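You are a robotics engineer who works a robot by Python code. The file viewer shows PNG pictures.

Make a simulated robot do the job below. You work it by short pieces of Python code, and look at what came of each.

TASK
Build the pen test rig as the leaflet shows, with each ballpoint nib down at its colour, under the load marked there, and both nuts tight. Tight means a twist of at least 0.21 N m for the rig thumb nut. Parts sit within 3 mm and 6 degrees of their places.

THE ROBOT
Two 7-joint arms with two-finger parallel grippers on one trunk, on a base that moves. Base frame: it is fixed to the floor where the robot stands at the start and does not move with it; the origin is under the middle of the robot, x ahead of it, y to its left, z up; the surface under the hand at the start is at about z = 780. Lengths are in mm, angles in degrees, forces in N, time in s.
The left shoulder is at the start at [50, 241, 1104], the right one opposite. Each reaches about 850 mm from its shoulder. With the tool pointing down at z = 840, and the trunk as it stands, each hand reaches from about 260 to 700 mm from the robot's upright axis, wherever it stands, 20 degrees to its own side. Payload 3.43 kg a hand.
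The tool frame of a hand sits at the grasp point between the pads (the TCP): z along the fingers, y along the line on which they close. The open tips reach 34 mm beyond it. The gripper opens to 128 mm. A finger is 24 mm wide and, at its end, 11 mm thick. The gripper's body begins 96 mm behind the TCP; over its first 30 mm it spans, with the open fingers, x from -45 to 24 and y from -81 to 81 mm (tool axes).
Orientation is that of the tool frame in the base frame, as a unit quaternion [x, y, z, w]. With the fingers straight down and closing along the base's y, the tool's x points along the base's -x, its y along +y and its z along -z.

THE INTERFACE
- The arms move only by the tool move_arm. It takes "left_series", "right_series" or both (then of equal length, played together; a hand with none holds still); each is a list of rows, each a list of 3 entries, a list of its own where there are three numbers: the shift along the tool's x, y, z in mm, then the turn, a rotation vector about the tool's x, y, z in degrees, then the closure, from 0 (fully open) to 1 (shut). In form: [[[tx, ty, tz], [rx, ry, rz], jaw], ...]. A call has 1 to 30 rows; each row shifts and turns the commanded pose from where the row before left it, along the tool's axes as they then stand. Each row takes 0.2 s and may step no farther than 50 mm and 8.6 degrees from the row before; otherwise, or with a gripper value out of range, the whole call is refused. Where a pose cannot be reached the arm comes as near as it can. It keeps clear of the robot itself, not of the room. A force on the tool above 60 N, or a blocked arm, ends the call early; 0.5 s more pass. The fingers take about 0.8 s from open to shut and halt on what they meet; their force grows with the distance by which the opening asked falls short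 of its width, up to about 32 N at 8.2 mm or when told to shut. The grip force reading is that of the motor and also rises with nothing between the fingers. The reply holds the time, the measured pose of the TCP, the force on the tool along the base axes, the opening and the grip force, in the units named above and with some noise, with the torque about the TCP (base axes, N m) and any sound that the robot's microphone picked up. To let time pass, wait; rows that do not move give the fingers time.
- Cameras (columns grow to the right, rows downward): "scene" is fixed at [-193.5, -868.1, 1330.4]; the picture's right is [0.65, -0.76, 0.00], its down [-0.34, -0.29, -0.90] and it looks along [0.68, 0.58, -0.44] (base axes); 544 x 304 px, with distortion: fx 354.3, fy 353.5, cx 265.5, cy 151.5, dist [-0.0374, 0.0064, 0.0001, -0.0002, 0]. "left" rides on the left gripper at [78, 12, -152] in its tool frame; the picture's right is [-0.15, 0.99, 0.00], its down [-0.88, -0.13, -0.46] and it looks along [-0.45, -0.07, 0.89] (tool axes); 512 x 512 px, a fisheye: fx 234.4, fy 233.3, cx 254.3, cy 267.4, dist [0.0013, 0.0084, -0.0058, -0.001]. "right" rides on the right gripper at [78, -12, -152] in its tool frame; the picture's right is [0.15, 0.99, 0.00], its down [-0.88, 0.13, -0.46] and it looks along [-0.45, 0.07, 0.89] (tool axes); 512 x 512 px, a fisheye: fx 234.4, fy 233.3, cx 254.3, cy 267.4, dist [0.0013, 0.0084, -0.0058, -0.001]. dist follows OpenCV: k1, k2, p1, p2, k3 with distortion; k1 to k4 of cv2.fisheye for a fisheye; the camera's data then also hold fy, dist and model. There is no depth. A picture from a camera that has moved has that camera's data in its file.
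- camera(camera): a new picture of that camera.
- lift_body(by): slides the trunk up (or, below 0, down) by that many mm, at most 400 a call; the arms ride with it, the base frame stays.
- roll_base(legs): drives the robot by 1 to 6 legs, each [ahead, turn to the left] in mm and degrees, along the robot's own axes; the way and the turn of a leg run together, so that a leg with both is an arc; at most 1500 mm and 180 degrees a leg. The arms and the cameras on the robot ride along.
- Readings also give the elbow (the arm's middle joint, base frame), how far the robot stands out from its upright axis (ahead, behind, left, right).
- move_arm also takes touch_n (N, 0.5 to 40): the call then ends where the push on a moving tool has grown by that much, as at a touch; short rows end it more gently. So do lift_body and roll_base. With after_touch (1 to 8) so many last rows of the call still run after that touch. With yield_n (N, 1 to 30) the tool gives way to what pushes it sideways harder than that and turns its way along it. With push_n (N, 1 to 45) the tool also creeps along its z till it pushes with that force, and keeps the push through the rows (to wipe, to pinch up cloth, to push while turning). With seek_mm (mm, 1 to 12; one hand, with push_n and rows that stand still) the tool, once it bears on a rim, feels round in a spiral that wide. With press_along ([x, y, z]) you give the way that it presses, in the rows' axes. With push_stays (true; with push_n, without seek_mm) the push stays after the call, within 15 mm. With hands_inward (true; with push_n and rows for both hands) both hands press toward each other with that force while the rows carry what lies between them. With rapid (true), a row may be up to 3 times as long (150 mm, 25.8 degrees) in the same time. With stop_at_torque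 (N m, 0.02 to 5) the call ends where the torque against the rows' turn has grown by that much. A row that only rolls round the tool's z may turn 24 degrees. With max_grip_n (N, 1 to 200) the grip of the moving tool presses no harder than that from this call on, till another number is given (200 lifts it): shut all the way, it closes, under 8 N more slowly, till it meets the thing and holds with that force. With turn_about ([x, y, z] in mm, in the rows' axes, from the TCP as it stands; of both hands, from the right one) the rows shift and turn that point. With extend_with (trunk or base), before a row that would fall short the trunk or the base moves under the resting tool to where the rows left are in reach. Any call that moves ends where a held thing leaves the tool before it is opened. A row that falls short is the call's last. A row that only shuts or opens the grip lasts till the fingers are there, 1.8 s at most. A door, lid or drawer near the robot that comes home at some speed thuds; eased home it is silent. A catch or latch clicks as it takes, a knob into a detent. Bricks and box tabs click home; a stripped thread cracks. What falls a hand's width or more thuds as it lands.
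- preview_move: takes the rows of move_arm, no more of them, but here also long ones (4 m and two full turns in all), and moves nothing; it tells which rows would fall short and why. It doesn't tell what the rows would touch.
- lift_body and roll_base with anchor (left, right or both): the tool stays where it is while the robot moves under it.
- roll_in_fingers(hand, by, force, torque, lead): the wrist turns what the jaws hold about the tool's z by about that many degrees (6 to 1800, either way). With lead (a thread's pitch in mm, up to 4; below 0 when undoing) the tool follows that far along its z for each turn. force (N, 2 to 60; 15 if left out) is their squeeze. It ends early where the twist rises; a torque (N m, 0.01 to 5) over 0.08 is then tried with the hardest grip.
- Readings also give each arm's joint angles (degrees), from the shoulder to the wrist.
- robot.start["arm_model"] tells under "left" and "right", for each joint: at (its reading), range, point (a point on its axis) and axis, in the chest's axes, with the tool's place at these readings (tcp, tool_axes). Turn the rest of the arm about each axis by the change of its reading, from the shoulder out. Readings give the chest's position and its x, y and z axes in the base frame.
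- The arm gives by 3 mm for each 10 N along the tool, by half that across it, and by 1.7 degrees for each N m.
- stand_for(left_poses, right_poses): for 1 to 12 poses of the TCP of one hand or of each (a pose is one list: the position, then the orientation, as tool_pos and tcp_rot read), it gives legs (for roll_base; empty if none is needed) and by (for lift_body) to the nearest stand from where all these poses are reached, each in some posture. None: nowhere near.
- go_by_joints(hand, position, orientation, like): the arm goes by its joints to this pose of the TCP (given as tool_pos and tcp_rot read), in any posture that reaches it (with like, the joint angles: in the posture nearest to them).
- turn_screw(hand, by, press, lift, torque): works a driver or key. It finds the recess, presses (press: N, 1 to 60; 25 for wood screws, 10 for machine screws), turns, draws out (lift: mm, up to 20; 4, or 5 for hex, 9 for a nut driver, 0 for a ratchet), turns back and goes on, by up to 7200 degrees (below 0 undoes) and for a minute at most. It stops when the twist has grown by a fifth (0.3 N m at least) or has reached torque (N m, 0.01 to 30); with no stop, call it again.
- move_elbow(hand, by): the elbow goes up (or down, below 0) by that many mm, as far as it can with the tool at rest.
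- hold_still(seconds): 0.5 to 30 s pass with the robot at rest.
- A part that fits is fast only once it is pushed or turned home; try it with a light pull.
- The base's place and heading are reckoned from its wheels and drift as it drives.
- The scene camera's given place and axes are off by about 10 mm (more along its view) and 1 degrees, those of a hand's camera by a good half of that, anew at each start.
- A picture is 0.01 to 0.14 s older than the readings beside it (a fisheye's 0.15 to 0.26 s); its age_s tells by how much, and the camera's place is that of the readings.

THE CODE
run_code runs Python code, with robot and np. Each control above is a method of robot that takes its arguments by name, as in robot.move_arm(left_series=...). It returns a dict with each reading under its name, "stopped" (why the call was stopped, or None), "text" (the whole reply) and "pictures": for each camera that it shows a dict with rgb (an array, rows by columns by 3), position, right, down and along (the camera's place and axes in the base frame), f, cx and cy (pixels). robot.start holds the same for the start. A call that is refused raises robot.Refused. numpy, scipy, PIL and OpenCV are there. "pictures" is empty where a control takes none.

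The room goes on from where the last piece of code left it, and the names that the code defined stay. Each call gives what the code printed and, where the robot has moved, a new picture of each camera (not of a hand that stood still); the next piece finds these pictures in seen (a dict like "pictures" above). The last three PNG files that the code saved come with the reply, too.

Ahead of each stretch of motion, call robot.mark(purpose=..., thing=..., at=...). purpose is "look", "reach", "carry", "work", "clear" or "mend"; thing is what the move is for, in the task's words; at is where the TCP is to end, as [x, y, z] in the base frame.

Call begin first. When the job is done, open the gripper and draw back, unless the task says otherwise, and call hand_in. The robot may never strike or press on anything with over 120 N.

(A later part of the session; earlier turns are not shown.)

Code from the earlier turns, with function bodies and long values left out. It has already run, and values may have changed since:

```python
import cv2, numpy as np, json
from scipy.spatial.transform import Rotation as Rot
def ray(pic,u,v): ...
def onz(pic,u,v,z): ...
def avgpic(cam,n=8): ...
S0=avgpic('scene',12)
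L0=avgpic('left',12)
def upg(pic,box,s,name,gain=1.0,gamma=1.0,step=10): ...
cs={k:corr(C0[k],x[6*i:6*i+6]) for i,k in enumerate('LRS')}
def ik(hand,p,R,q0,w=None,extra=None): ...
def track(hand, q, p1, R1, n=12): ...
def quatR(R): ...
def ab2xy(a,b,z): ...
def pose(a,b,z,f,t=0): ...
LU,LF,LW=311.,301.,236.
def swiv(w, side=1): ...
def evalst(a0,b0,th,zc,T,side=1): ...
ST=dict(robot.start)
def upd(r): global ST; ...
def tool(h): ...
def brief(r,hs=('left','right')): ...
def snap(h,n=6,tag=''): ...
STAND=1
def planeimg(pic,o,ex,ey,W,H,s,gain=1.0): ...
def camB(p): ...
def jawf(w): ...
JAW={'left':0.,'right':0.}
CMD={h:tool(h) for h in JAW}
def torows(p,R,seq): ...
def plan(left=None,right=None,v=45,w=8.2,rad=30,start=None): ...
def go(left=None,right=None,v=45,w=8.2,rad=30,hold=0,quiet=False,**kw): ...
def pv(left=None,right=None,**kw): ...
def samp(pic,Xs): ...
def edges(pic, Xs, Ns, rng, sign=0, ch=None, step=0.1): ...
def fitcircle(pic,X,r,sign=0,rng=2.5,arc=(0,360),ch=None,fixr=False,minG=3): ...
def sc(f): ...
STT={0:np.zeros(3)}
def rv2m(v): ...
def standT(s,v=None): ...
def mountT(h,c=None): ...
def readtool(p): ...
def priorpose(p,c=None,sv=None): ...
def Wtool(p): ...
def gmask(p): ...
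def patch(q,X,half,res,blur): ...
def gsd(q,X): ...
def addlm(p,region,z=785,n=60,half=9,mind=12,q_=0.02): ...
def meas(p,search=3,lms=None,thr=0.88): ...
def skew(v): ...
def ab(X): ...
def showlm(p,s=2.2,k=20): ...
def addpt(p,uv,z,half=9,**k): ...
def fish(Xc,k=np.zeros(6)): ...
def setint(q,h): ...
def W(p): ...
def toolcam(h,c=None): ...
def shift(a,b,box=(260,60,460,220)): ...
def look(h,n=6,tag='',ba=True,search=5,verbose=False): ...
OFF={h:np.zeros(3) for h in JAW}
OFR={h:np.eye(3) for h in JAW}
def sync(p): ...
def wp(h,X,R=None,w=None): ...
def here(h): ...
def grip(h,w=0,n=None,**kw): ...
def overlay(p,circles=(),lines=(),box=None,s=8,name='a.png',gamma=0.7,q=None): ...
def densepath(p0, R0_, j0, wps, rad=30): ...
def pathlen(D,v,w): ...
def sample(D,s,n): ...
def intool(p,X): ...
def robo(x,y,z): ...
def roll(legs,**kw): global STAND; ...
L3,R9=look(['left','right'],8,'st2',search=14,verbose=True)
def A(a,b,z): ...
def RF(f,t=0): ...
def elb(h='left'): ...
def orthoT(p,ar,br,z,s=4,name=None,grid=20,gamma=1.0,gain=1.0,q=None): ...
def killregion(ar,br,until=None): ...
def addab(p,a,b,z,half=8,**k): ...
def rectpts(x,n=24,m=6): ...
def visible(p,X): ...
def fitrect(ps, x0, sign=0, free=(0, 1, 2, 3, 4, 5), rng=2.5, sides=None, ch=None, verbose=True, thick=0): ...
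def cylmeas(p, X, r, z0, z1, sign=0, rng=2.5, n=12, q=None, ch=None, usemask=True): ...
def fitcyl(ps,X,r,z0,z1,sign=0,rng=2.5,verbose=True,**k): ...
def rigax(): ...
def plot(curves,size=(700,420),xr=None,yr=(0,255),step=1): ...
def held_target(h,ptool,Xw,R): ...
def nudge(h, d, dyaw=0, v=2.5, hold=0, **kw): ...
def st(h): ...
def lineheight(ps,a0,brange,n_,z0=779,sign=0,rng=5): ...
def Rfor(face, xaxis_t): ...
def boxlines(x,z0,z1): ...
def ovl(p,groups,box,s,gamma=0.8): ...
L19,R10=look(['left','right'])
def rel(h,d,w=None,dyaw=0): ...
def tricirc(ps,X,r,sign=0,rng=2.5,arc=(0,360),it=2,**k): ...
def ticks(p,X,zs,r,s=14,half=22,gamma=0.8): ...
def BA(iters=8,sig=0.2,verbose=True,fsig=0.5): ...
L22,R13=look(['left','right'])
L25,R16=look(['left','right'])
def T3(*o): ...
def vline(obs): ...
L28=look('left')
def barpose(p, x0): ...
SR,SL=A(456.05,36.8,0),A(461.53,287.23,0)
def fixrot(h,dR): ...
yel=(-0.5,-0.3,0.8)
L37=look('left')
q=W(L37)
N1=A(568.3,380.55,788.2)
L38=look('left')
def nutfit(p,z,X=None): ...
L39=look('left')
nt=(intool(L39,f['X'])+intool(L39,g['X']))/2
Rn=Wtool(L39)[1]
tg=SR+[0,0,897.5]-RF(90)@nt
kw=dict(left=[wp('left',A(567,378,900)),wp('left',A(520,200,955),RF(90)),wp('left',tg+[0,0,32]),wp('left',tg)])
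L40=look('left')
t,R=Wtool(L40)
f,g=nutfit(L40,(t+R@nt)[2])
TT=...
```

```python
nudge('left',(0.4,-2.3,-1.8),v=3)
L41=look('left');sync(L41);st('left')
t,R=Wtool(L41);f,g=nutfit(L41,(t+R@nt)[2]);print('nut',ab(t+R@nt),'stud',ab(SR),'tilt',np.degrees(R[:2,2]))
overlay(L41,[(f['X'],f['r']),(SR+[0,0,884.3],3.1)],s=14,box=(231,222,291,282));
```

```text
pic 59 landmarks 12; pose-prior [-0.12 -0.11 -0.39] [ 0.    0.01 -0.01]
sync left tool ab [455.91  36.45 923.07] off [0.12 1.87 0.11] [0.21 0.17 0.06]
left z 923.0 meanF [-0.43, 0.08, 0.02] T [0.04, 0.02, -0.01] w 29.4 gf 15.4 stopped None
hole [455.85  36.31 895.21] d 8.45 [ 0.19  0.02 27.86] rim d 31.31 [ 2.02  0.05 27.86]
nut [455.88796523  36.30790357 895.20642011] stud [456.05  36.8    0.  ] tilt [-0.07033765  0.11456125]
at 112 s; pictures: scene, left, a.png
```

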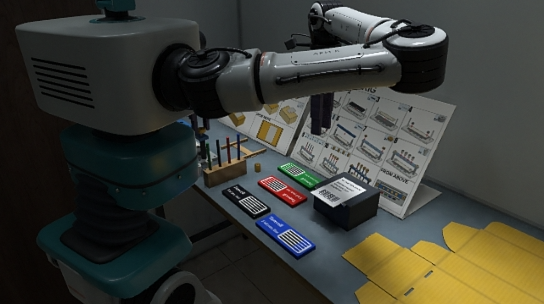

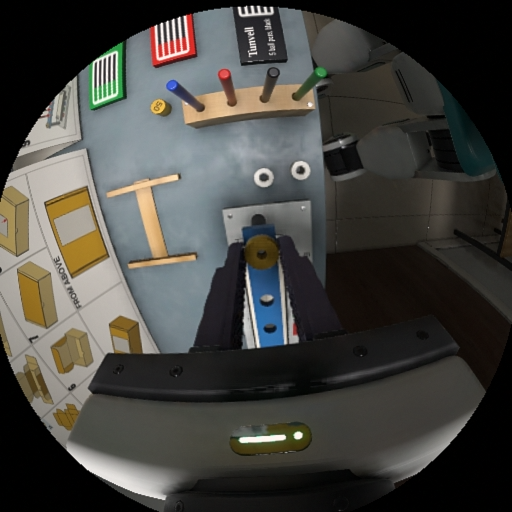

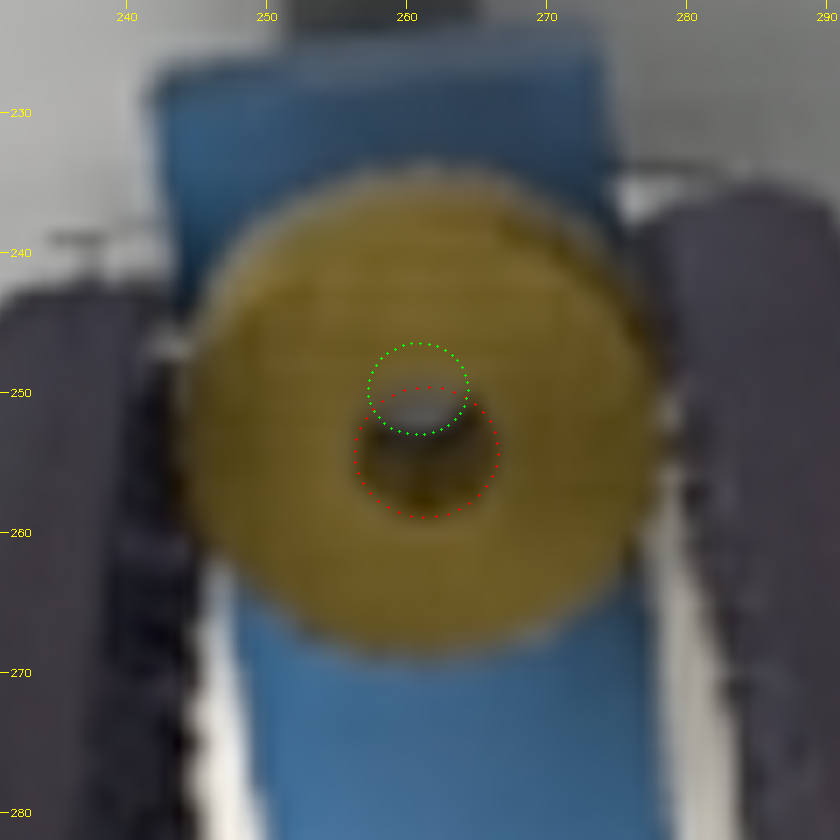

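```python
robot.mark(purpose='work',thing='first thumb nut: screw it down the right stud',at=list(SR+[0,0,908.3]))
r=go(left=[rel('left',(0.15,0.35,-1.5)),rel('left',(0.15,0.35,-13))],v=2,rad=0.5,touch_n=5,quiet=True);print(r['text'].split('\n')[-3:])
L42=look('left');sync(L42);st('left')
t,R=Wtool(L42);f,g=nutfit(L42,(t+R@nt)[2]);print('nut',ab(t+R@nt),'stud',ab(SR),'tilt',np.degrees(R[:2,2]))
overlay(L42,[(f['X'],f['r']),(SR+[0,0,884.3],3.1)],s=14,box=(231,222,291,282));
```

```text
['chest position: [103.8, -199.6, 1165.6]', 'chest axes: [[0.9883, 0.1526, 0.0], [-0.1526, 0.9883, -0.0001], [0.0, 0.0001, 1.0]]', "stopped in row 7 (left hand): the force on the tool changed by as much as was asked; the commanded pose now lies on the row's line, as far along as the tool got"]
pic 60 landmarks 12; pose-prior [0.01 0.06 0.33] [-0.01 -0.02  0.01]
sync left tool ab [456.13  36.6  913.54] off [0.38 0.4  0.74] [-0.   -0.06  0.  ]
left z 912.8 meanF [1.05, 1.25, 0.43] T [0.03, -0.04, -0.01] w 29.3 gf 15.5 stopped None
hole [456.14  36.65 885.68] d 8.94 [ 0.04  0.02 27.87] rim d 31.19 [ 1.78  0.12 27.86]
nut [456.17013681  36.4968681  885.6793949 ] stud [456.05  36.8    0.  ] tilt [0.07393997 0.15887973]
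at 115 s; pictures: scene, left, a.png
```

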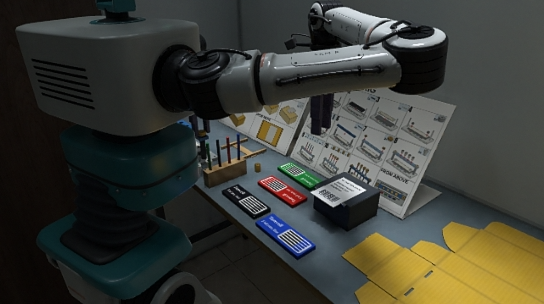

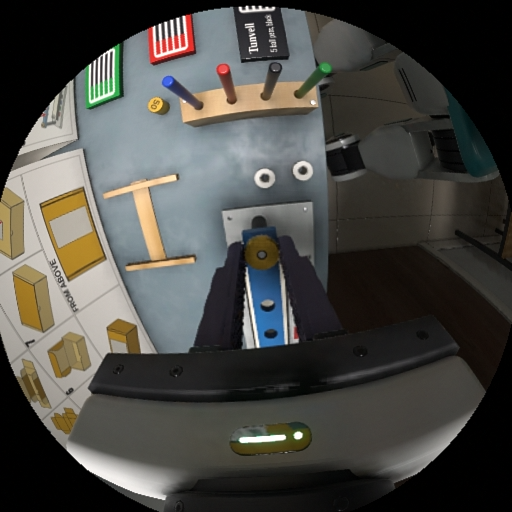

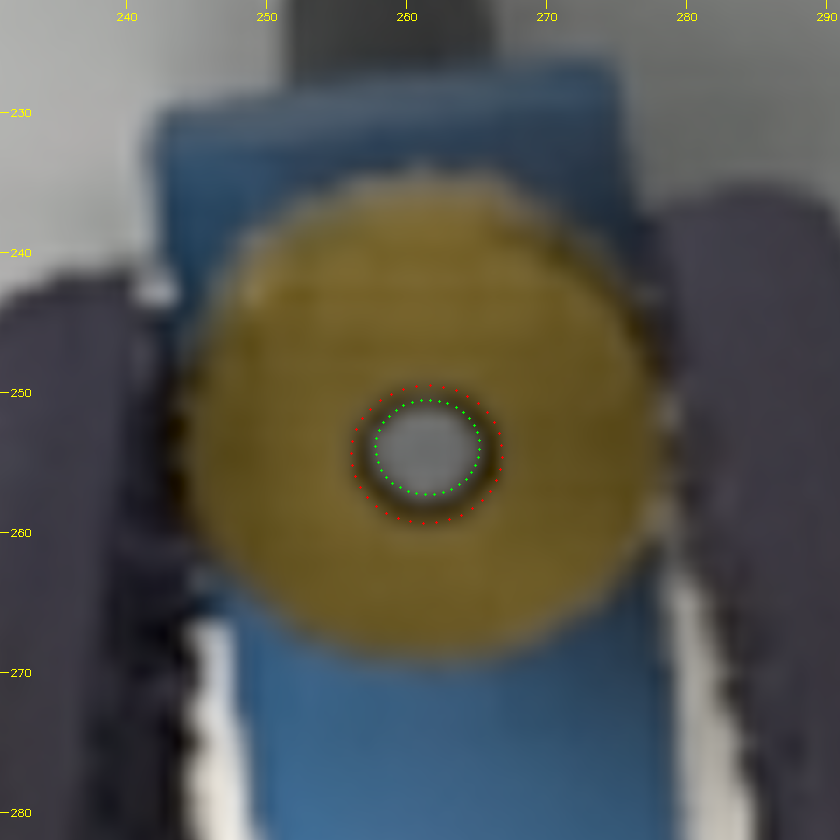

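```python
r=upd(robot.roll_in_fingers(hand='left',by=720,force=15,torque=0.32,lead=1.25));brief(r,('left',))
CMD['left']=tool('left');JAW['left']=jawf(ST['left_grip_width'])
L43=look('left');sync(L43);elb()
t,R=Wtool(L43);q=W(L43)
for z in (880.5,883,885.5):
    f=fitcircle(q,SR+[0,0,z],14.5,0,2,arc=[(30,130)]);
print('facing',np.degrees(np.arctan2(-R[1,0],-R[0,0]))+10.3)
overlay(L43,[(SR+[0,0,883.2],14.8),(SR+[0,0,884.3],3.1),(SR+[0,0,873.2],14.8)],s=14,box=(231,222,291,282));
```

```text
t 155.1 stopped None | 
 left pos [456.9, -42.5, 910.2] F [0.2, 0.2, -0.8] T [-0.01, 0.01, -0.02] w 45.3 gf 0.1 q [71.7, 32.0, -73.5, 117.7, 78.9, -102.8, -25.9] el [353.4, 234.8, 1082.0]
 fingers rolled: 720.0 ; strokes: 5 base [106.1, -196.2, 8.6] chest z 1165.3
pic 61 landmarks 21; pose-prior [-0.57  0.52  0.28] [ 0.05  0.03 -0.01]
sync left tool ab [456.13  37.45 910.91] off [-1.53  0.35  0.71] [-0.01  0.06 -0.04]
elbow ab [ 309.  293. 1082.]
facing -89.58348661675221
at 156 s; pictures: scene, left, a.png
```

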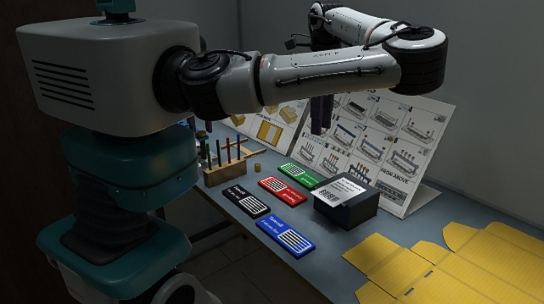

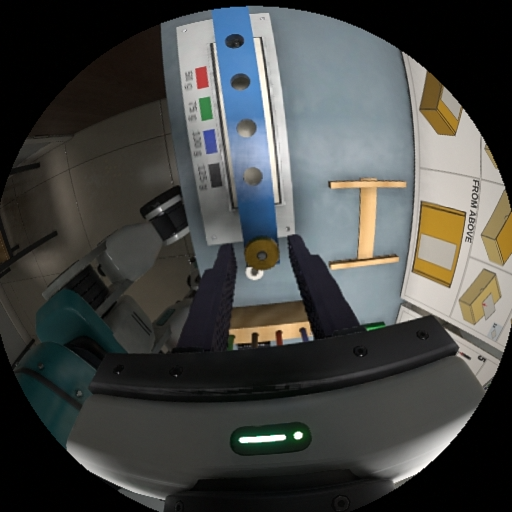

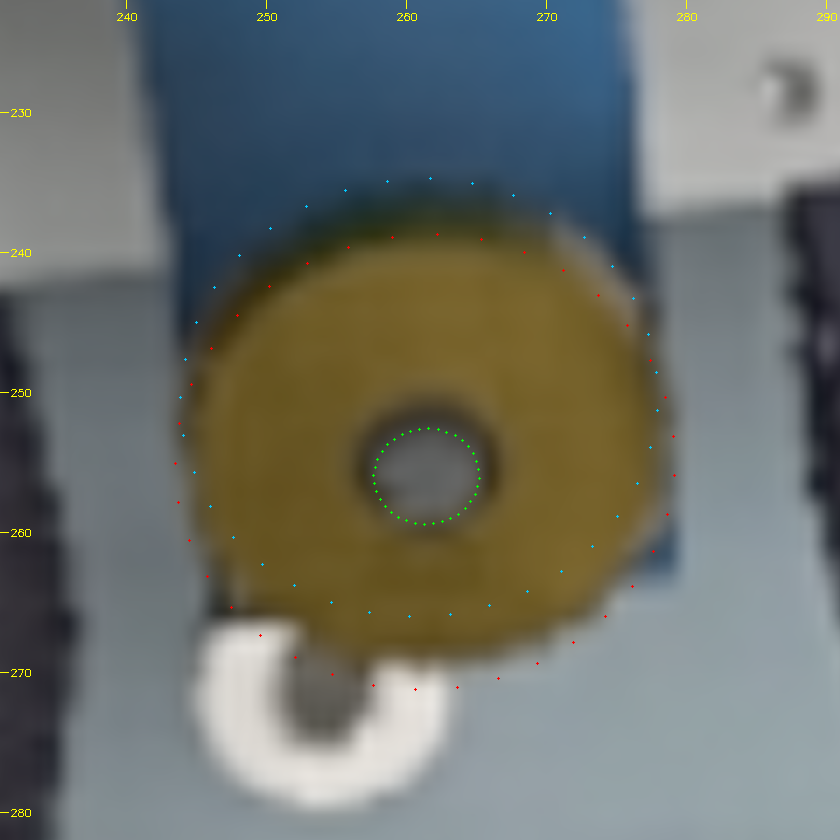

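```python
r=upd(robot.roll_in_fingers(hand='left',by=1080,force=15,torque=0.32,lead=1.25));brief(r,('left',));print(r['text'].split('\n')[-5:])
CMD['left']=tool('left');JAW['left']=jawf(ST['left_grip_width'])
L44=look('left');sync(L44);elb()
t,R=Wtool(L44);print('facing',np.degrees(np.arctan2(-R[1,0],-R[0,0]))+10.3)
overlay(L44,[(SR+[0,0,880.4],14.3),(SR+[0,0,884.5],3.1),(SR+[0,0,870.4],14.3)],s=14,box=(231,222,291,282));
```

```text
t 227.9 stopped the twist at the wrist rose to the torque asked for | 
 left pos [454.6, -43.1, 907.7] F [0.3, 0.5, -0.3] T [0.01, 0.01, -0.02] w 45.7 gf 0.1 q [68.2, 31.2, -70.2, 117.4, 77.2, -105.3, -81.0] el [351.1, 229.5, 1068.9]
 fingers rolled: 947.0 ; strokes: 8 ; stopped: the twist at the wrist rose to the torque asked for base [106.1, -196.2, 8.6] chest z 1165.3
['chest position: [103.0, -199.3, 1165.3]', 'chest axes: [[0.9883, 0.1526, 0.0], [-0.1526, 0.9883, 0.0], [0.0, 0.0, 1.0]]', 'fingers rolled: 947.0', 'strokes: 8', 'stopped: the twist at the wrist rose to the torque asked for']
pic 62 landmarks 11; pose-prior [ 0.07 -0.14  0.23] [-0.01 -0.    0.04]
sync left tool ab [455.12  35.83 907.83] off [-0.5  -0.46  0.13] [0.05 0.02 0.05]
elbow ab [ 308.  288. 1069.]
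facing -143.76238380086917
at 228 s; pictures: scene, left, a.png
```

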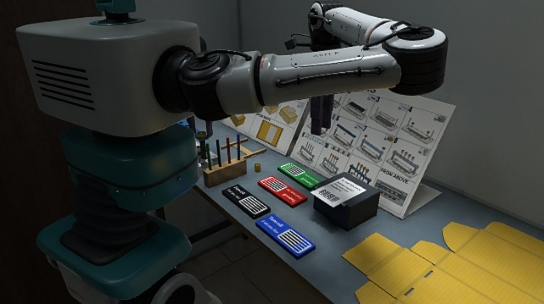

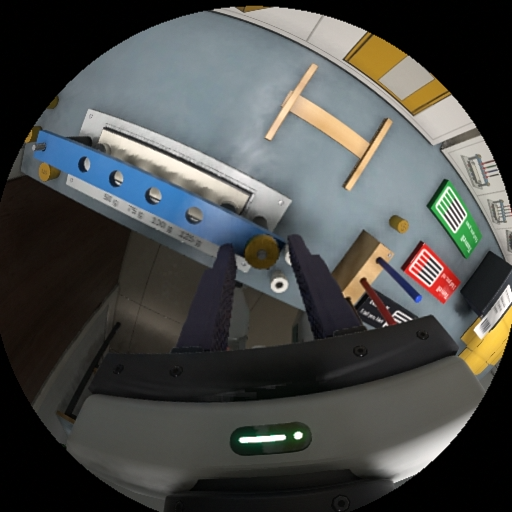

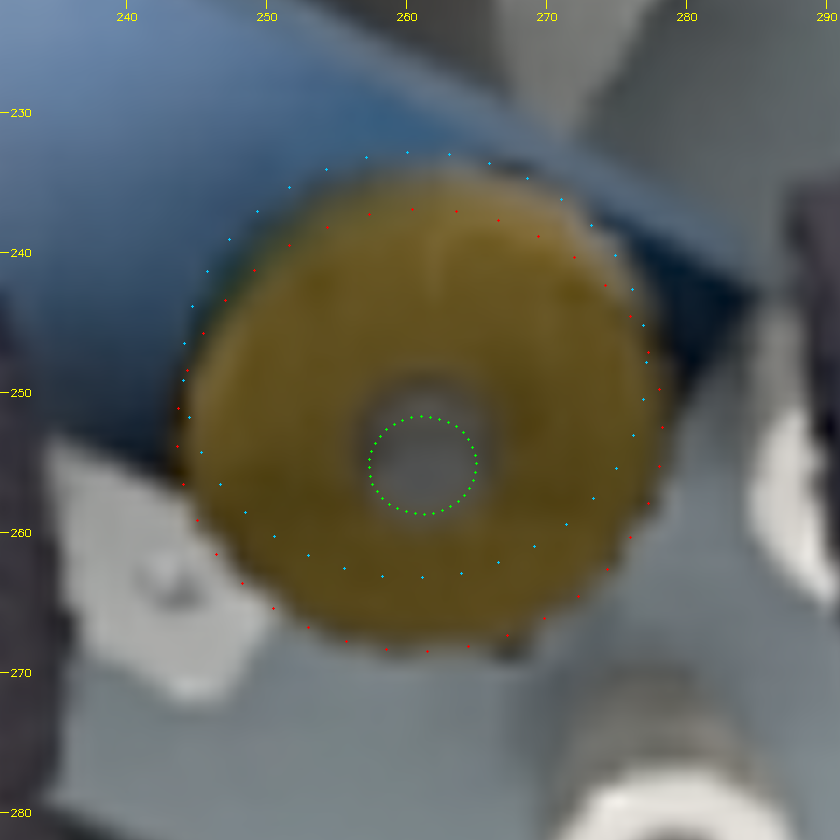

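```python
tc=toolcam('left')
def onx(u,v,x):
    d=ray(tc,u,v);p=tc['position'];return (p+d*(x-p[0])/d[0]).round(1)
for n,uv in dict(railBL=(108,352),railBR=(433,315),railTL=(90,391),railTR=(458,348),houseL=(66,443),houseR=(484,392),houseL2=(95,396),houseR2=(455,356)).items(): print(n,[onx(*uv,x) for x in (20,24,28)])
upg(L28,(0,180,260,420),5,'a.png',gamma=0.6)
upg(S0,(130,0,290,100),8,'b.png',gamma=0.6)
S2=avgpic('scene',8);upg(S2,(160,0,400,160),6,'c.png',gamma=0.6);
```

```text
railBL [array([ 20. , -65.8, -93.2]), array([ 24., -61., -97.]), array([  28. ,  -56.2, -100.8])]
railBR [array([ 20. ,  66.7, -94.2]), array([ 24. ,  62.5, -97.9]), array([  28. ,   58.3, -101.6])]
railTL [array([  20. ,  -64. , -114.1]), array([  24. ,  -59.4, -116.5]), array([  28. ,  -54.7, -118.9])]
railTR [array([  20. ,   65.8, -113.1]), array([  24. ,   61.7, -115.6]), array([  28. ,   57.5, -118. ])]
houseL [array([  20. ,  -63.9, -137.4]), array([  24. ,  -59.3, -138.2]), array([  28. ,  -54.7, -139. ])]
houseR [array([  20. ,   64. , -132.9]), array([  24.,   60., -134.]), array([  28. ,   56. , -135.1])]
houseL2 [array([  20. ,  -60.3, -115.9]), array([  24. ,  -55.9, -118.2]), array([  28. ,  -51.5, -120.4])]
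houseR2 [array([  20. ,   62.3, -115.7]), array([  24. ,   58.4, -118. ]), array([  28. ,   54.5, -120.2])]
at 228 s; pictures: a.png, b.png, c.png
```

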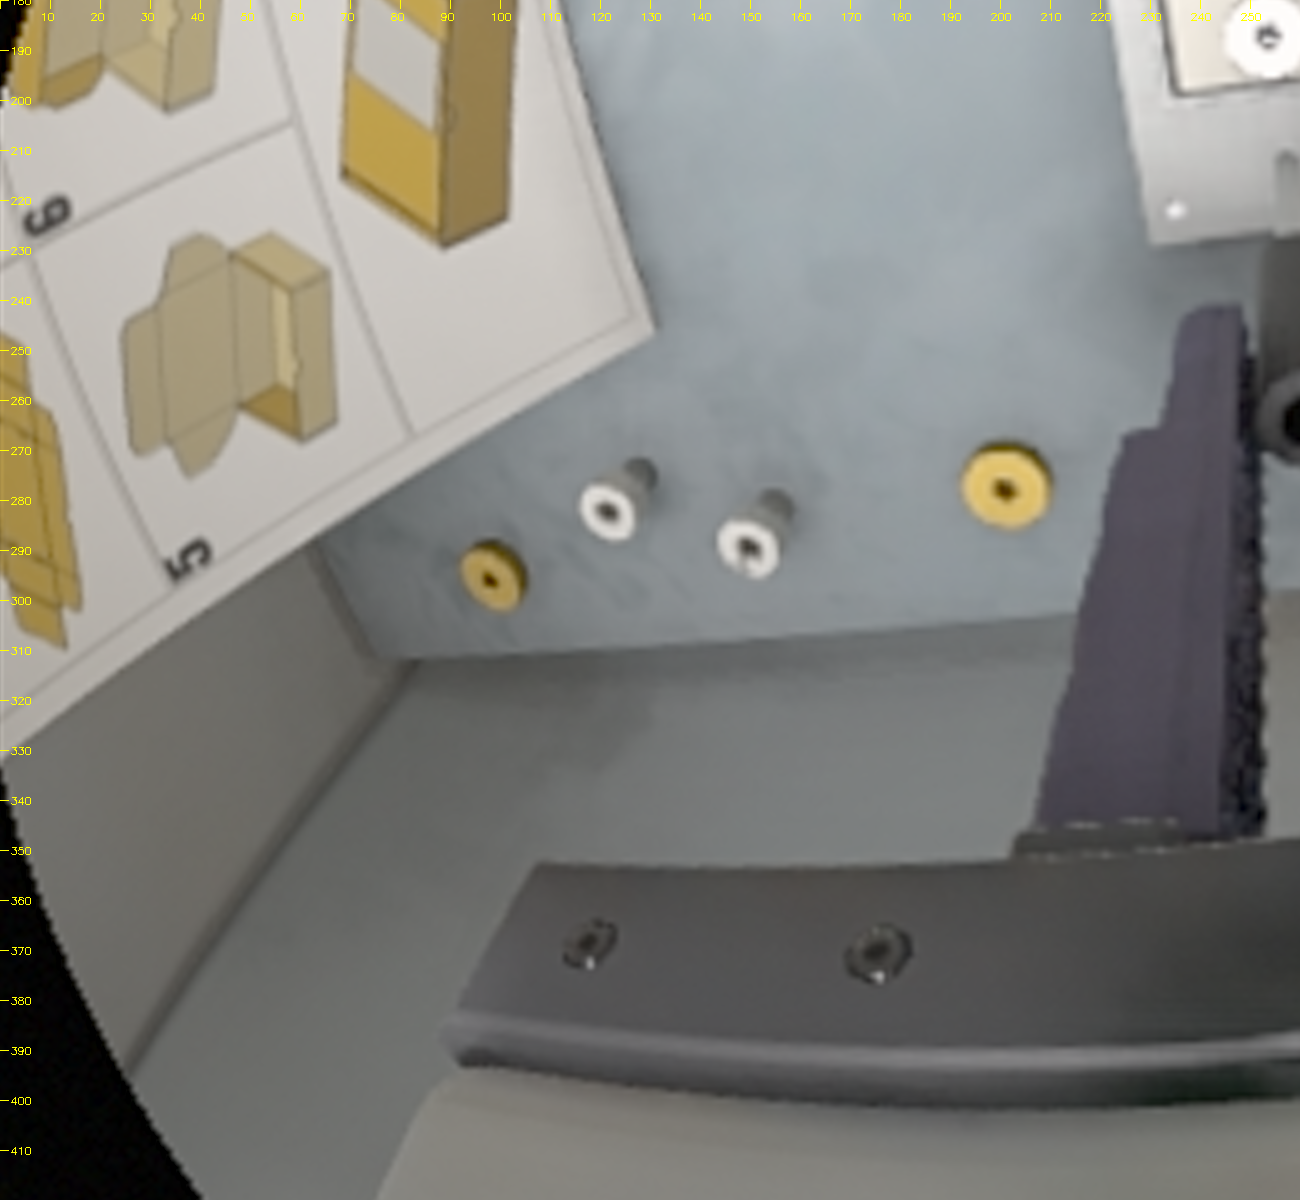

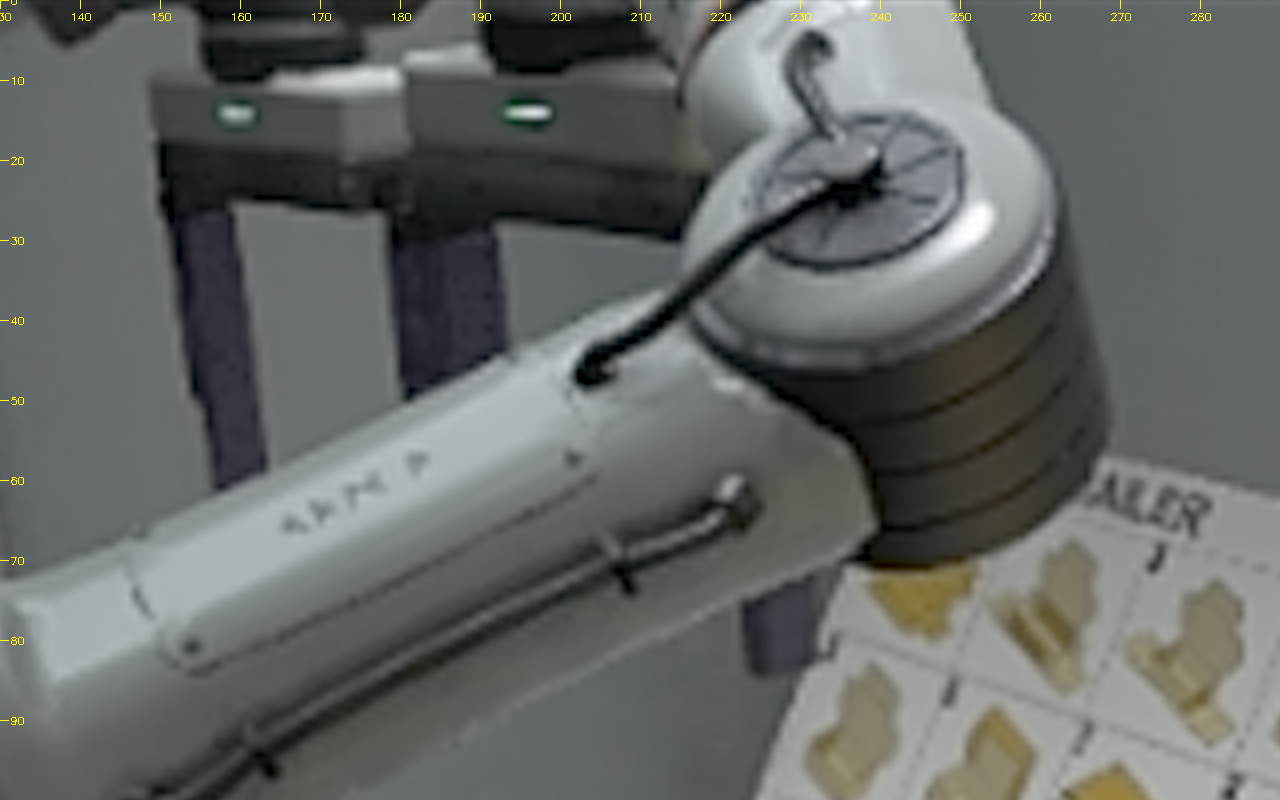

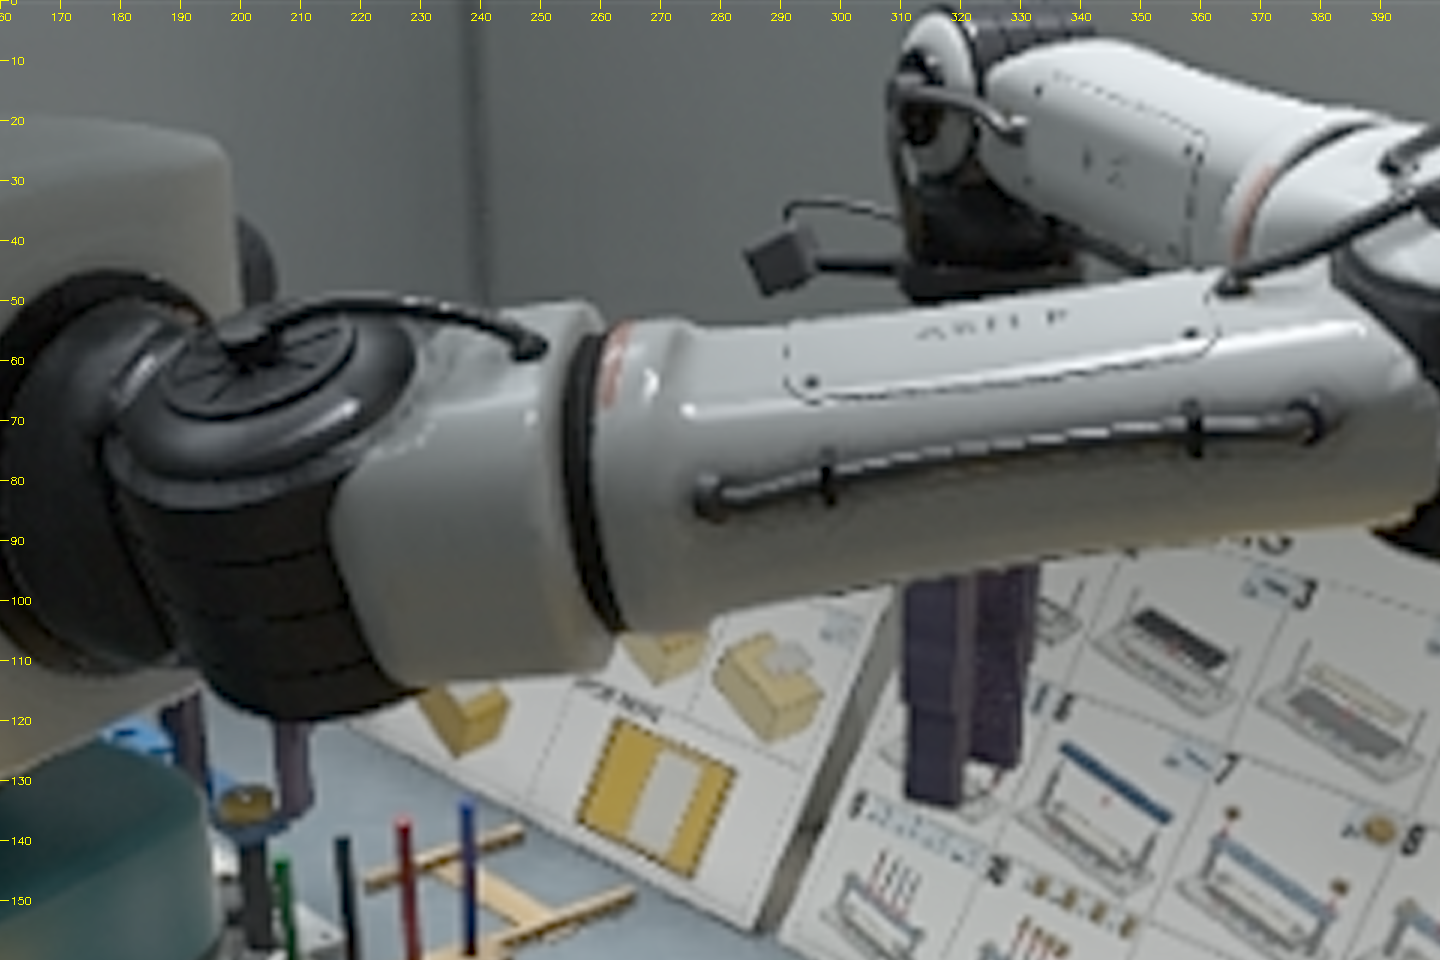

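```python
upg(L38,(0,150,200,400),5,'a.png',gamma=0.6)
upg(L3,(300,200,440,340),7,'b.png',gamma=0.7)
# leaflet's left edge from two views
def plane(p,uv1,uv2): q=W(p);n=np.cross(ray(q,*uv1),ray(q,*uv2));n/=np.linalg.norm(n);return n,n@q['position']
pl=[plane(L28,(131,246),(2,331)),plane(L0,(293,286.5),(297.5,343))]
for z in (780,900,1000,1040): print(z,ab(np.linalg.solve(np.array([pl[0][0],pl[1][0],[0,0,1]]),[pl[0][1],pl[1][1],z])).round())
print('table corner',ab(onz(W(L28),75,312,778.2)).round(),'edge',ab(onz(W(L28),200,303.5,778.2)).round())
d=ray(W(L28),45,362);print('cam',ab(W(L28)['position']),'corner dir',ab(d))
d=ray(cs['S'],239,30);print('scene',ab(cs['S']['position']),ab(d))
```

```text
780 [704. 312. 780.]
900 [782. 315. 900.]
1000 [ 846.  318. 1000.]
1040 [ 872.  319. 1040.]
table corner [912. 432. 778.] edge [588. 438. 778.]
cam [ 457.17590582  206.3036698  1117.84152494] corner dir [ 0.82672292  0.44261384 -0.34730706]
scene [ -30.12989789 -886.39999029 1329.71187792] [ 0.56970089  0.81042718 -0.13656021]
at 228 s; pictures: a.png, b.png
```

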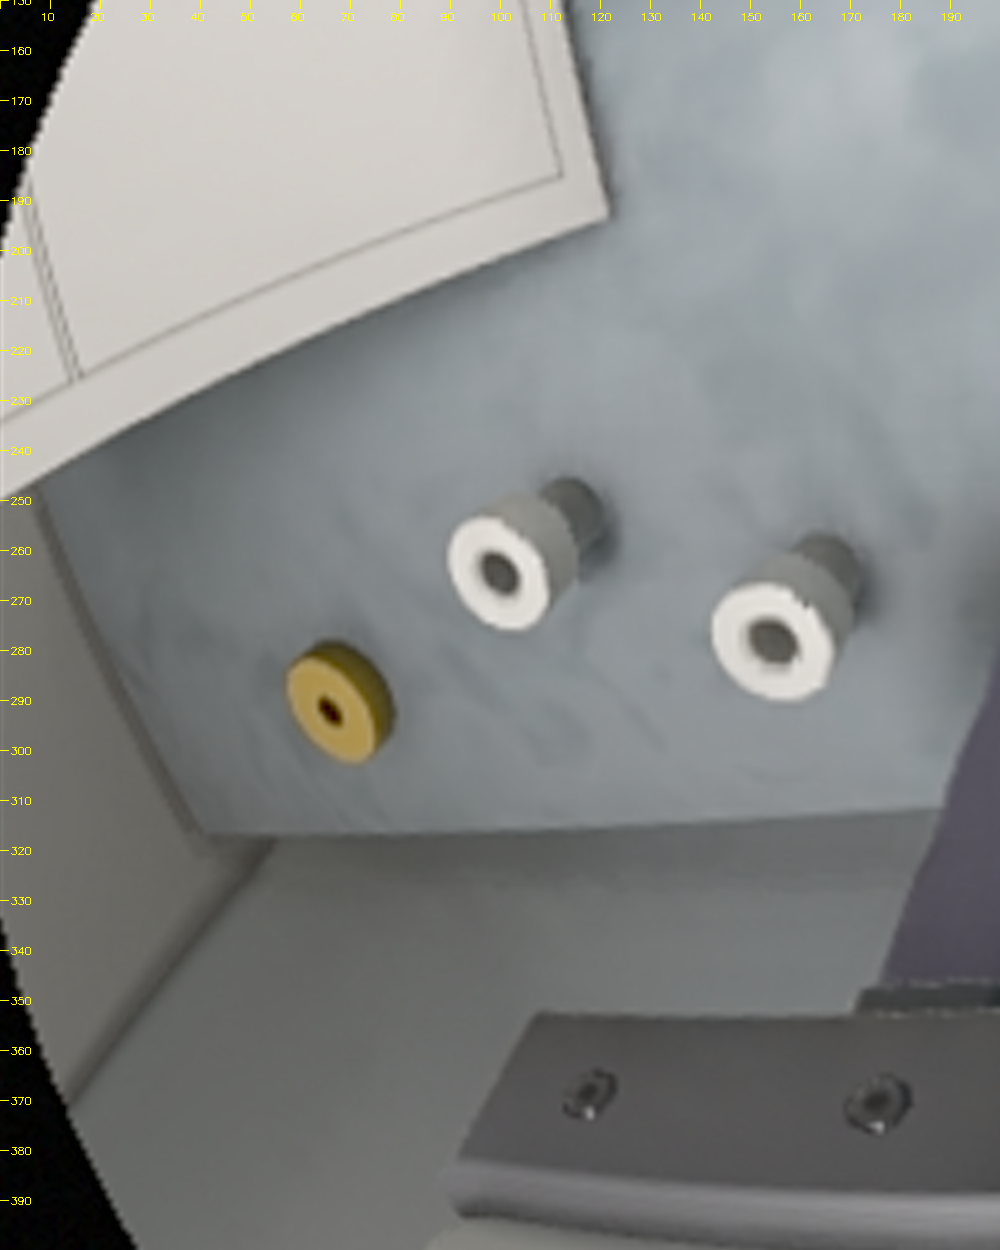

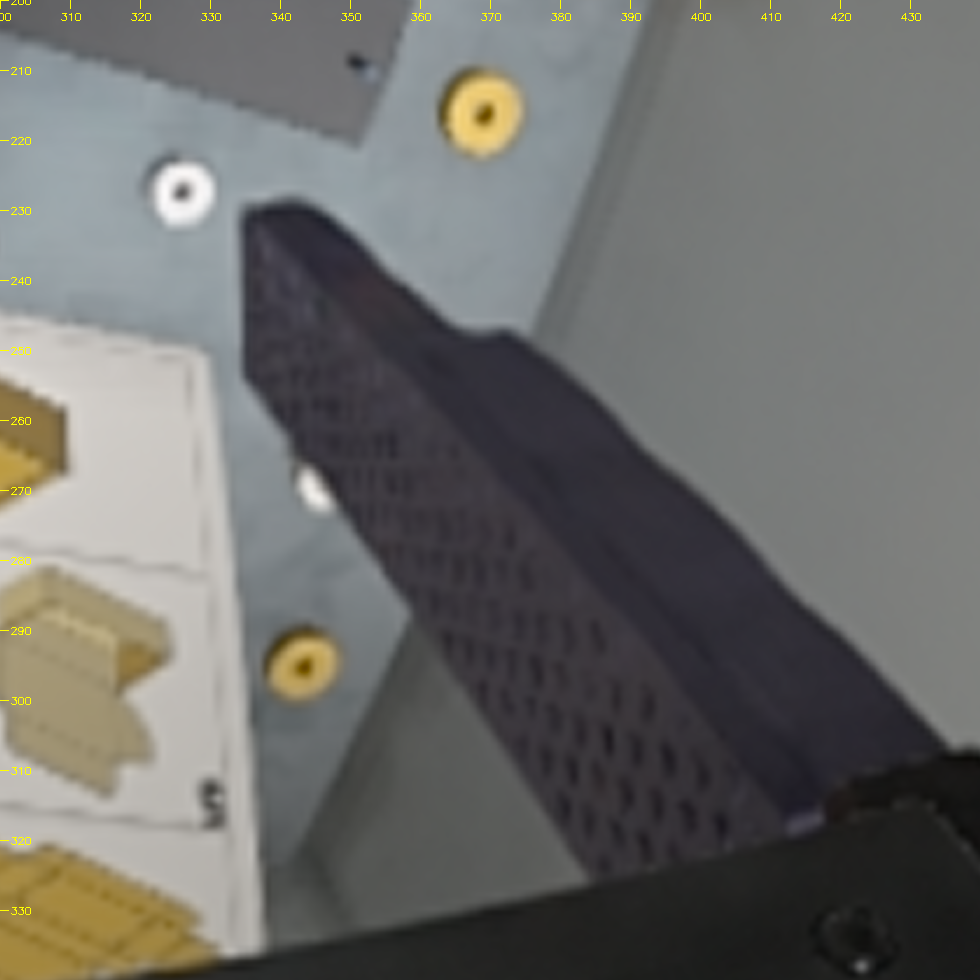

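```python
vline([(L38,30,349),(L28,45,362),(L3,349,331)])
pl=[plane(L38,(122,193.5),(2,248.5)),plane(L3,(330.3,251),(337.5,334)),plane(L28,(131,246),(2,331)),plane(L0,(293,286.5),(297.5,343))]
for z in (780,900,1000,1040):
    M=np.array([p[0][:2] for p in pl]);b=np.array([p[1]-p[0][2]*z for p in pl]);x=np.linalg.lstsq(M,b,rcond=None)[0];print(z,ab(np.r_[x,z]).round(),(M@x-b).round(1))
Rs,ts=standT(STAND);bx_,by_,th_=ST['robot x, y, heading'];print('robot ab',ab(Rs@np.array([bx_,by_,0])+ts),th_+STT[STAND][2]+10.3)
# belly from the right camera
upg(R13,(0,150,130,420),4,'a.png',gamma=0.5);upg(R16,(0,200,130,420),4,'b.png',gamma=0.5);upg(R10,(0,150,130,420),4,'c.png',gamma=0.5);
```

```text
upright line ab [915. 454.   0.] [-1.4  1.8 -0.5]
780 [673. 306. 780.] [ 0.7  0.8 -1.5  0. ]
900 [744. 307. 900.] [-0.4 -0.2 -0.6  1.2]
1000 [ 804.  307. 1000.] [-1.3 -1.   0.1  2.2]
1040 [ 827.  308. 1040.] [-1.7 -1.4  0.4  2.6]
robot ab [ 137.82582104 -173.2771819     0.        ] 18.302563161046546
at 228 s; pictures: a.png, b.png, c.png
```

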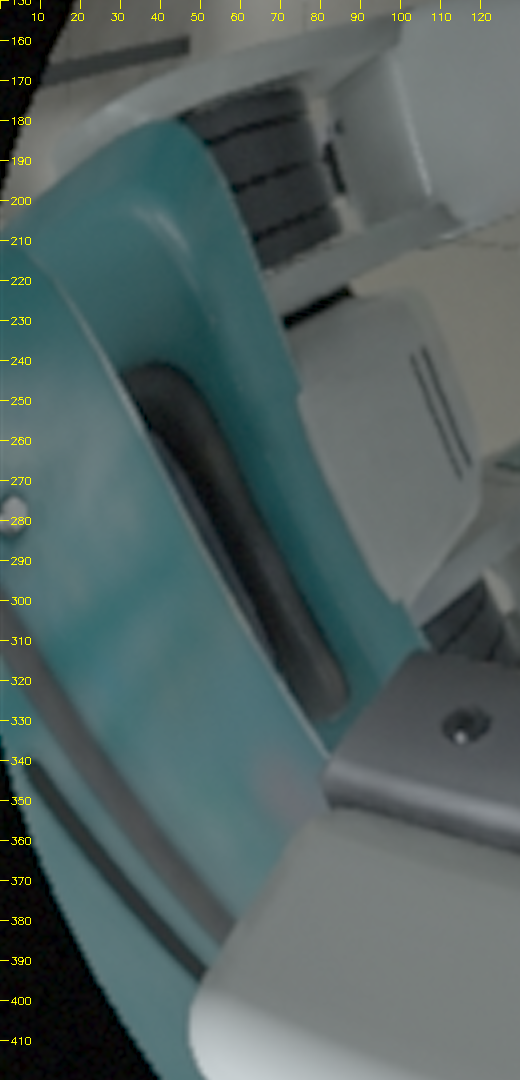

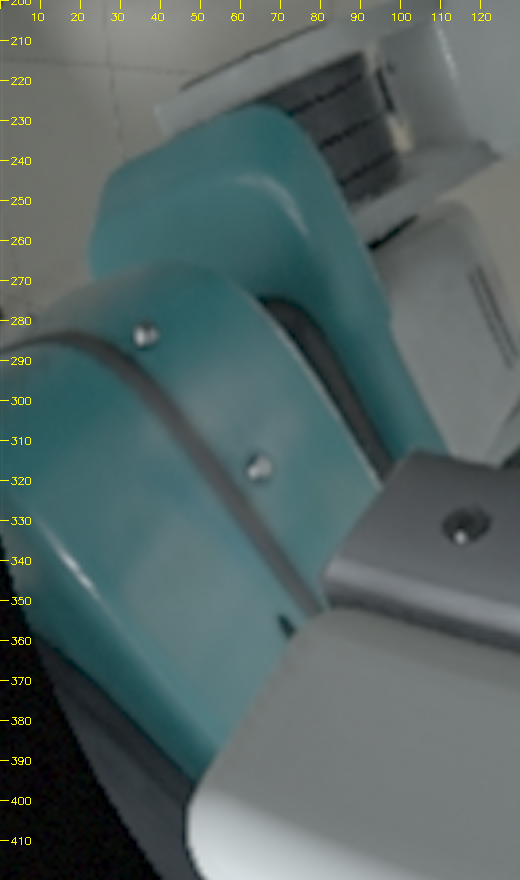

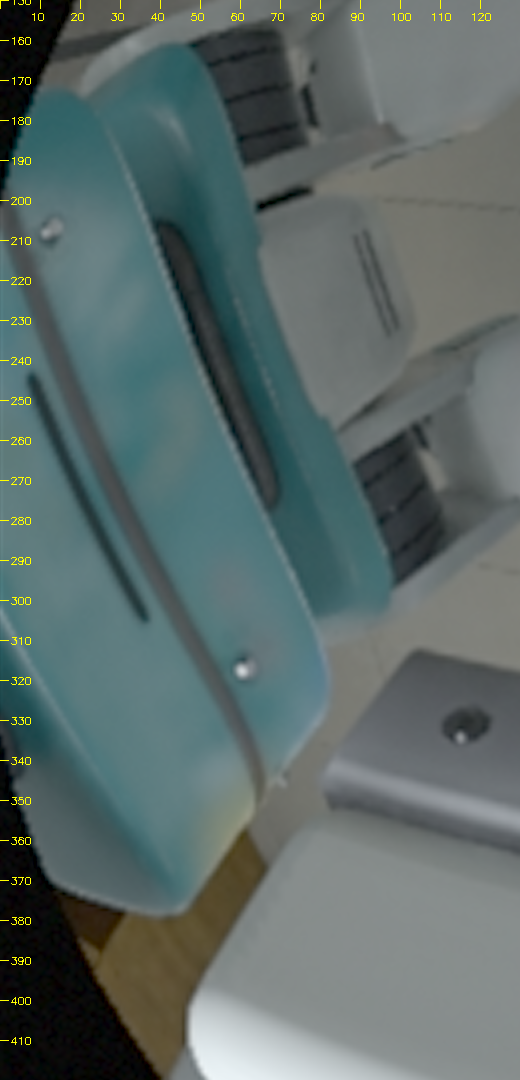

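```python
X_=T3((R16,64.5,317),(R13,3,279),(R10,13,207.5));Rz=rv2m([0,0,np.radians(18.3)]);print('belly screw in robot axes',(Rz.T@(ab(X_)-[137.8,-173.3,0])).round())
X_=onz(W(R16),36.5,284,X_[2]);print((Rz.T@(ab(X_)-[137.8,-173.3,0])).round())
def evalst(a0,b0,th,zc,T,side=1):
    Rz=Rot.from_euler('z',th,degrees=True).as_matrix();S=np.array([a0,b0,zc])+Rz@[50,241*side,0];o=[]
    for n,(a,b,z) in T.items():
        r=swiv(Rz.T@(np.array([a,b,z+LW])-S),side)
        if r is None: o.append(n+':far');continue
        E,j1,j2,j3,j6,D=r;wr=lambda x:(x+180)%360-180
        ok=(j1>0)&(j1<167)&(j2>-20)&(j3>-145)&(j3<0);ok|=(wr(j1+180)>0)&(wr(j1+180)<167)&(180-j2<145)&(wr(j3+180)>-145)&(wr(j3+180)<0);ok&=j6<114
        eb=(S+E@Rz.T)
        o.append('%s:%d w%d e%d@%d j2 %d'%(n,D,ok.sum()*3,eb[ok,1].max(),eb[ok][np.argmax(eb[ok,1]),0],j2[ok].max()) if ok.any() else n+':x')
    return ' | '.join(o)
def arc(s,L,dth):
    a,b,th=s;ch=L if abs(dth)<1e-6 else 2*L/np.radians(dth)*np.sin(np.radians(dth/2));return a+ch*np.cos(np.radians(th+dth/2)),b+ch*np.sin(np.radians(th+dth/2)),th+dth
T2={'anch':(625,350,900),'pre':(700,381,880),'nut2hi':(798,381,860),'nut2':(798,381,816),'C':(658,379,835),'D':(707,358,835),'studL':(461.5,287,915),'h1':(460,222,910)}
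for L_,d_ in ((70,-33),(85,-27),(55,-38)):
    for fr in (0,.5,1):
        s_=arc((137.8,-173.3,18.3),L_*fr,d_*fr);pg=rv2m([0,0,np.radians(s_[2])]).T@np.array([399-s_[0],-102-s_[1],0])
        print(L_,d_,fr,np.round(s_),'penG',pg[:2].round(),evalst(*s_,1165,T2))
```

```text
[242. -61. 964.] 0.5
belly screw in robot axes [134.  74. 964.]
[112. 123. 964.]
70 -33 0 [ 138. -173.   18.] penG [270. -14.] anch:586 w138 e289@330 j2 26 | pre:far | nut2hi:far | nut2:far | C:far | D:far | studL:413 w69 e375@173 j2 59 | h1:381 w72 e369@197 j2 55
70 -33 0.5 [ 172. -167.    2.] penG [229.  58.] anch:494 w81 e365@325 j2 67 | pre:575 w123 e318@406 j2 49 | nut2hi:far | nut2:far | C:545 w108 e345@365 j2 58 | D:575 w123 e309@415 j2 47 | studL:325 w39 e383@177 j2 84 | h1:286 w15 e386@208 j2 88
70 -33 1 [ 207. -171.  -15.] penG [168. 116.] anch:431 w87 e360@325 j2 77 | pre:509 w27 e347@403 j2 88 | nut2hi:588 w111 e286@515 j2 64 | nut2:595 w117 e276@522 j2 61 | C:484 w27 e355@369 j2 86 | D:506 w42 e343@415 j2 85 | studL:278 w102 e319@164 j2 45 | h1:225 w96 e328@181 j2 49
85 -27 0 [ 138. -173.   18.] penG [270. -14.] anch:586 w138 e289@330 j2 26 | pre:far | nut2hi:far | nut2:far | C:far | D:far | studL:413 w69 e375@173 j2 59 | h1:381 w72 e369@197 j2 55
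85 -27 0.5 [ 179. -165.    5.] penG [224.  44.] anch:497 w84 e367@325 j2 63 | pre:578 w126 e318@407 j2 45 | nut2hi:far | nut2:far | C:547 w117 e346@364 j2 54 | D:578 w126 e309@415 j2 42 | studL:327 w9 e389@179 j2 88 | h1:289 w39 e390@211 j2 84
85 -27 1 [ 222. -166.   -9.] penG [166.  90.] anch:427 w39 e374@326 j2 84 | pre:506 w60 e360@401 j2 80 | nut2hi:587 w120 e297@511 j2 57 | nut2:594 w123 e286@519 j2 54 | C:480 w33 e369@366 j2 86 | D:504 w72 e355@414 j2 77 | studL:270 w102 e341@166 j2 54 | h1:220 w96 e352@191 j2 59
55 -38 0 [ 138. -173.   18.] penG [270. -14.] anch:586 w138 e289@330 j2 26 | pre:far | nut2hi:far | nut2:far | C:far | D:far | studL:413 w69 e375@173 j2 59 | h1:381 w72 e369@197 j2 55
55 -38 0.5 [ 165. -169.   -1.] penG [233.  70.] anch:494 w78 e363@325 j2 70 | pre:575 w120 e317@407 j2 52 | nut2hi:far | nut2:far | C:545 w105 e342@365 j2 61 | D:574 w123 e308@415 j2 50 | studL:325 w57 e379@175 j2 81 | h1:285 w24 e382@206 j2 87
55 -38 1 [ 192. -174.  -20.] penG [171. 138.] anch:438 w99 e347@325 j2 71 | pre:515 w30 e335@405 j2 86 | nut2hi:593 w105 e272@520 j2 68 | nut2:600 w117 e260@529 j2 65 | C:490 w84 e342@370 j2 81 | D:512 w3 e329@423 j2 89 | studL:288 w102 e303@162 j2 39 | h1:233 w93 e310@174 j2 42
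at 228 s; pictures: none, as the robot has not moved
```

```python
OFF['left']=np.array([0.,0,0.3])
robot.mark(purpose='reach',thing='second thumb nut (step 7)',at=list(A(798,382,816)))
kw=dict(left=[wp('left',A(456,38,950),RF(-128)),wp('left',A(560,200,945),RF(-62),58),wp('left',A(625,352,895),RF(0))]);pv(**kw)
go(**kw,rad=25);elb()
L45=look('left');sync(L45)
```

```text
every row is in reach
left err [1.47 0.24 1.4 ] [ 0.06  0.14 -0.23] rows 19
t 232.7 stopped None | 
 left pos [676.3, 239.7, 896.1] F [-0.5, 0.4, 0.5] T [0.02, 0.01, -0.02] w 57.5 gf 0.0 q [82.5, 27.3, -75.4, 35.8, 77.1, -91.1, -11.3] el [376.0, 211.4, 1132.3]
 left joints allow a turn about the tool's z of: [160.0, -180.0] base [106.1, -196.2, 8.6] chest z 1162.1
elbow ab [ 335.  274. 1132.]
pic 63 landmarks 3; pose-prior [-0.05  0.77  0.05] [0.02 0.03 0.01]
sync left tool ab [626.62 353.15 895.69] off [1.82 0.81 0.99] [ 0.09  0.14 -0.26]
at 233 s; pictures: scene, left
```

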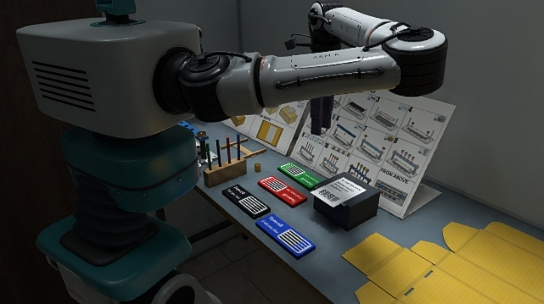

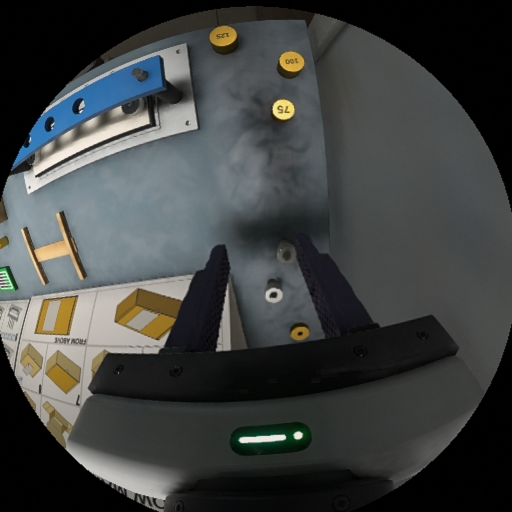

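```python
st('left'); 
print(CMD,JAW,OFF,OFR,STAND)
```

```text
left z 896.1 meanF [-0.04, 0.29, 0.06] T [-0.02, -0.01, 0.01] w 57.5 gf 0.1 stopped None
{'left': (array([674.83239474, 239.45842313, 894.7       ]), array([[-0.98555661,  0.16934585,  0.00039244],
       [ 0.16934547,  0.98555639, -0.00084923],
       [-0.00053058, -0.00077051, -0.99999956]])), 'right': (array([ 518.91639998, -434.27018951, 1007.30687844]), array([[-0.08624705,  0.99627377, -0.00017487],
       [ 0.99626098,  0.08624505, -0.00508356],
       [-0.00504953, -0.00061266, -0.99998706]]))} {'left': 0.546875, 'right': 0.6875} {'left': array([1.81782395, 0.80855505, 0.99395203]), 'right': array([-0.62690097, -1.56231582,  2.69312156])} {'left': array([[ 0.9999866 ,  0.00460217,  0.00237271],
       [-0.0045984 ,  0.99998816, -0.00159168],
       [-0.00238001,  0.00158075,  0.99999592]]), 'right': array([[ 0.99998647, -0.00520028, -0.00014843],
       [ 0.00519945,  0.99997356, -0.0050844 ],
       [ 0.00017487,  0.00508356,  0.99998706]])} 2
at 233 s; pictures: none, as the robot has not moved
```

```python
from PIL import Image
Image.fromarray(np.clip(L45['rgb'],0,255).astype(np.uint8)).resize((1024,1024),Image.LANCZOS).save('a.png')
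s=avgpic('scene')
Image.fromarray(np.clip(s['rgb'],0,255).astype(np.uint8)).resize((1632,912),Image.LANCZOS).save('b.png')
```

```text
at 233 s; pictures: a.png, b.png
```

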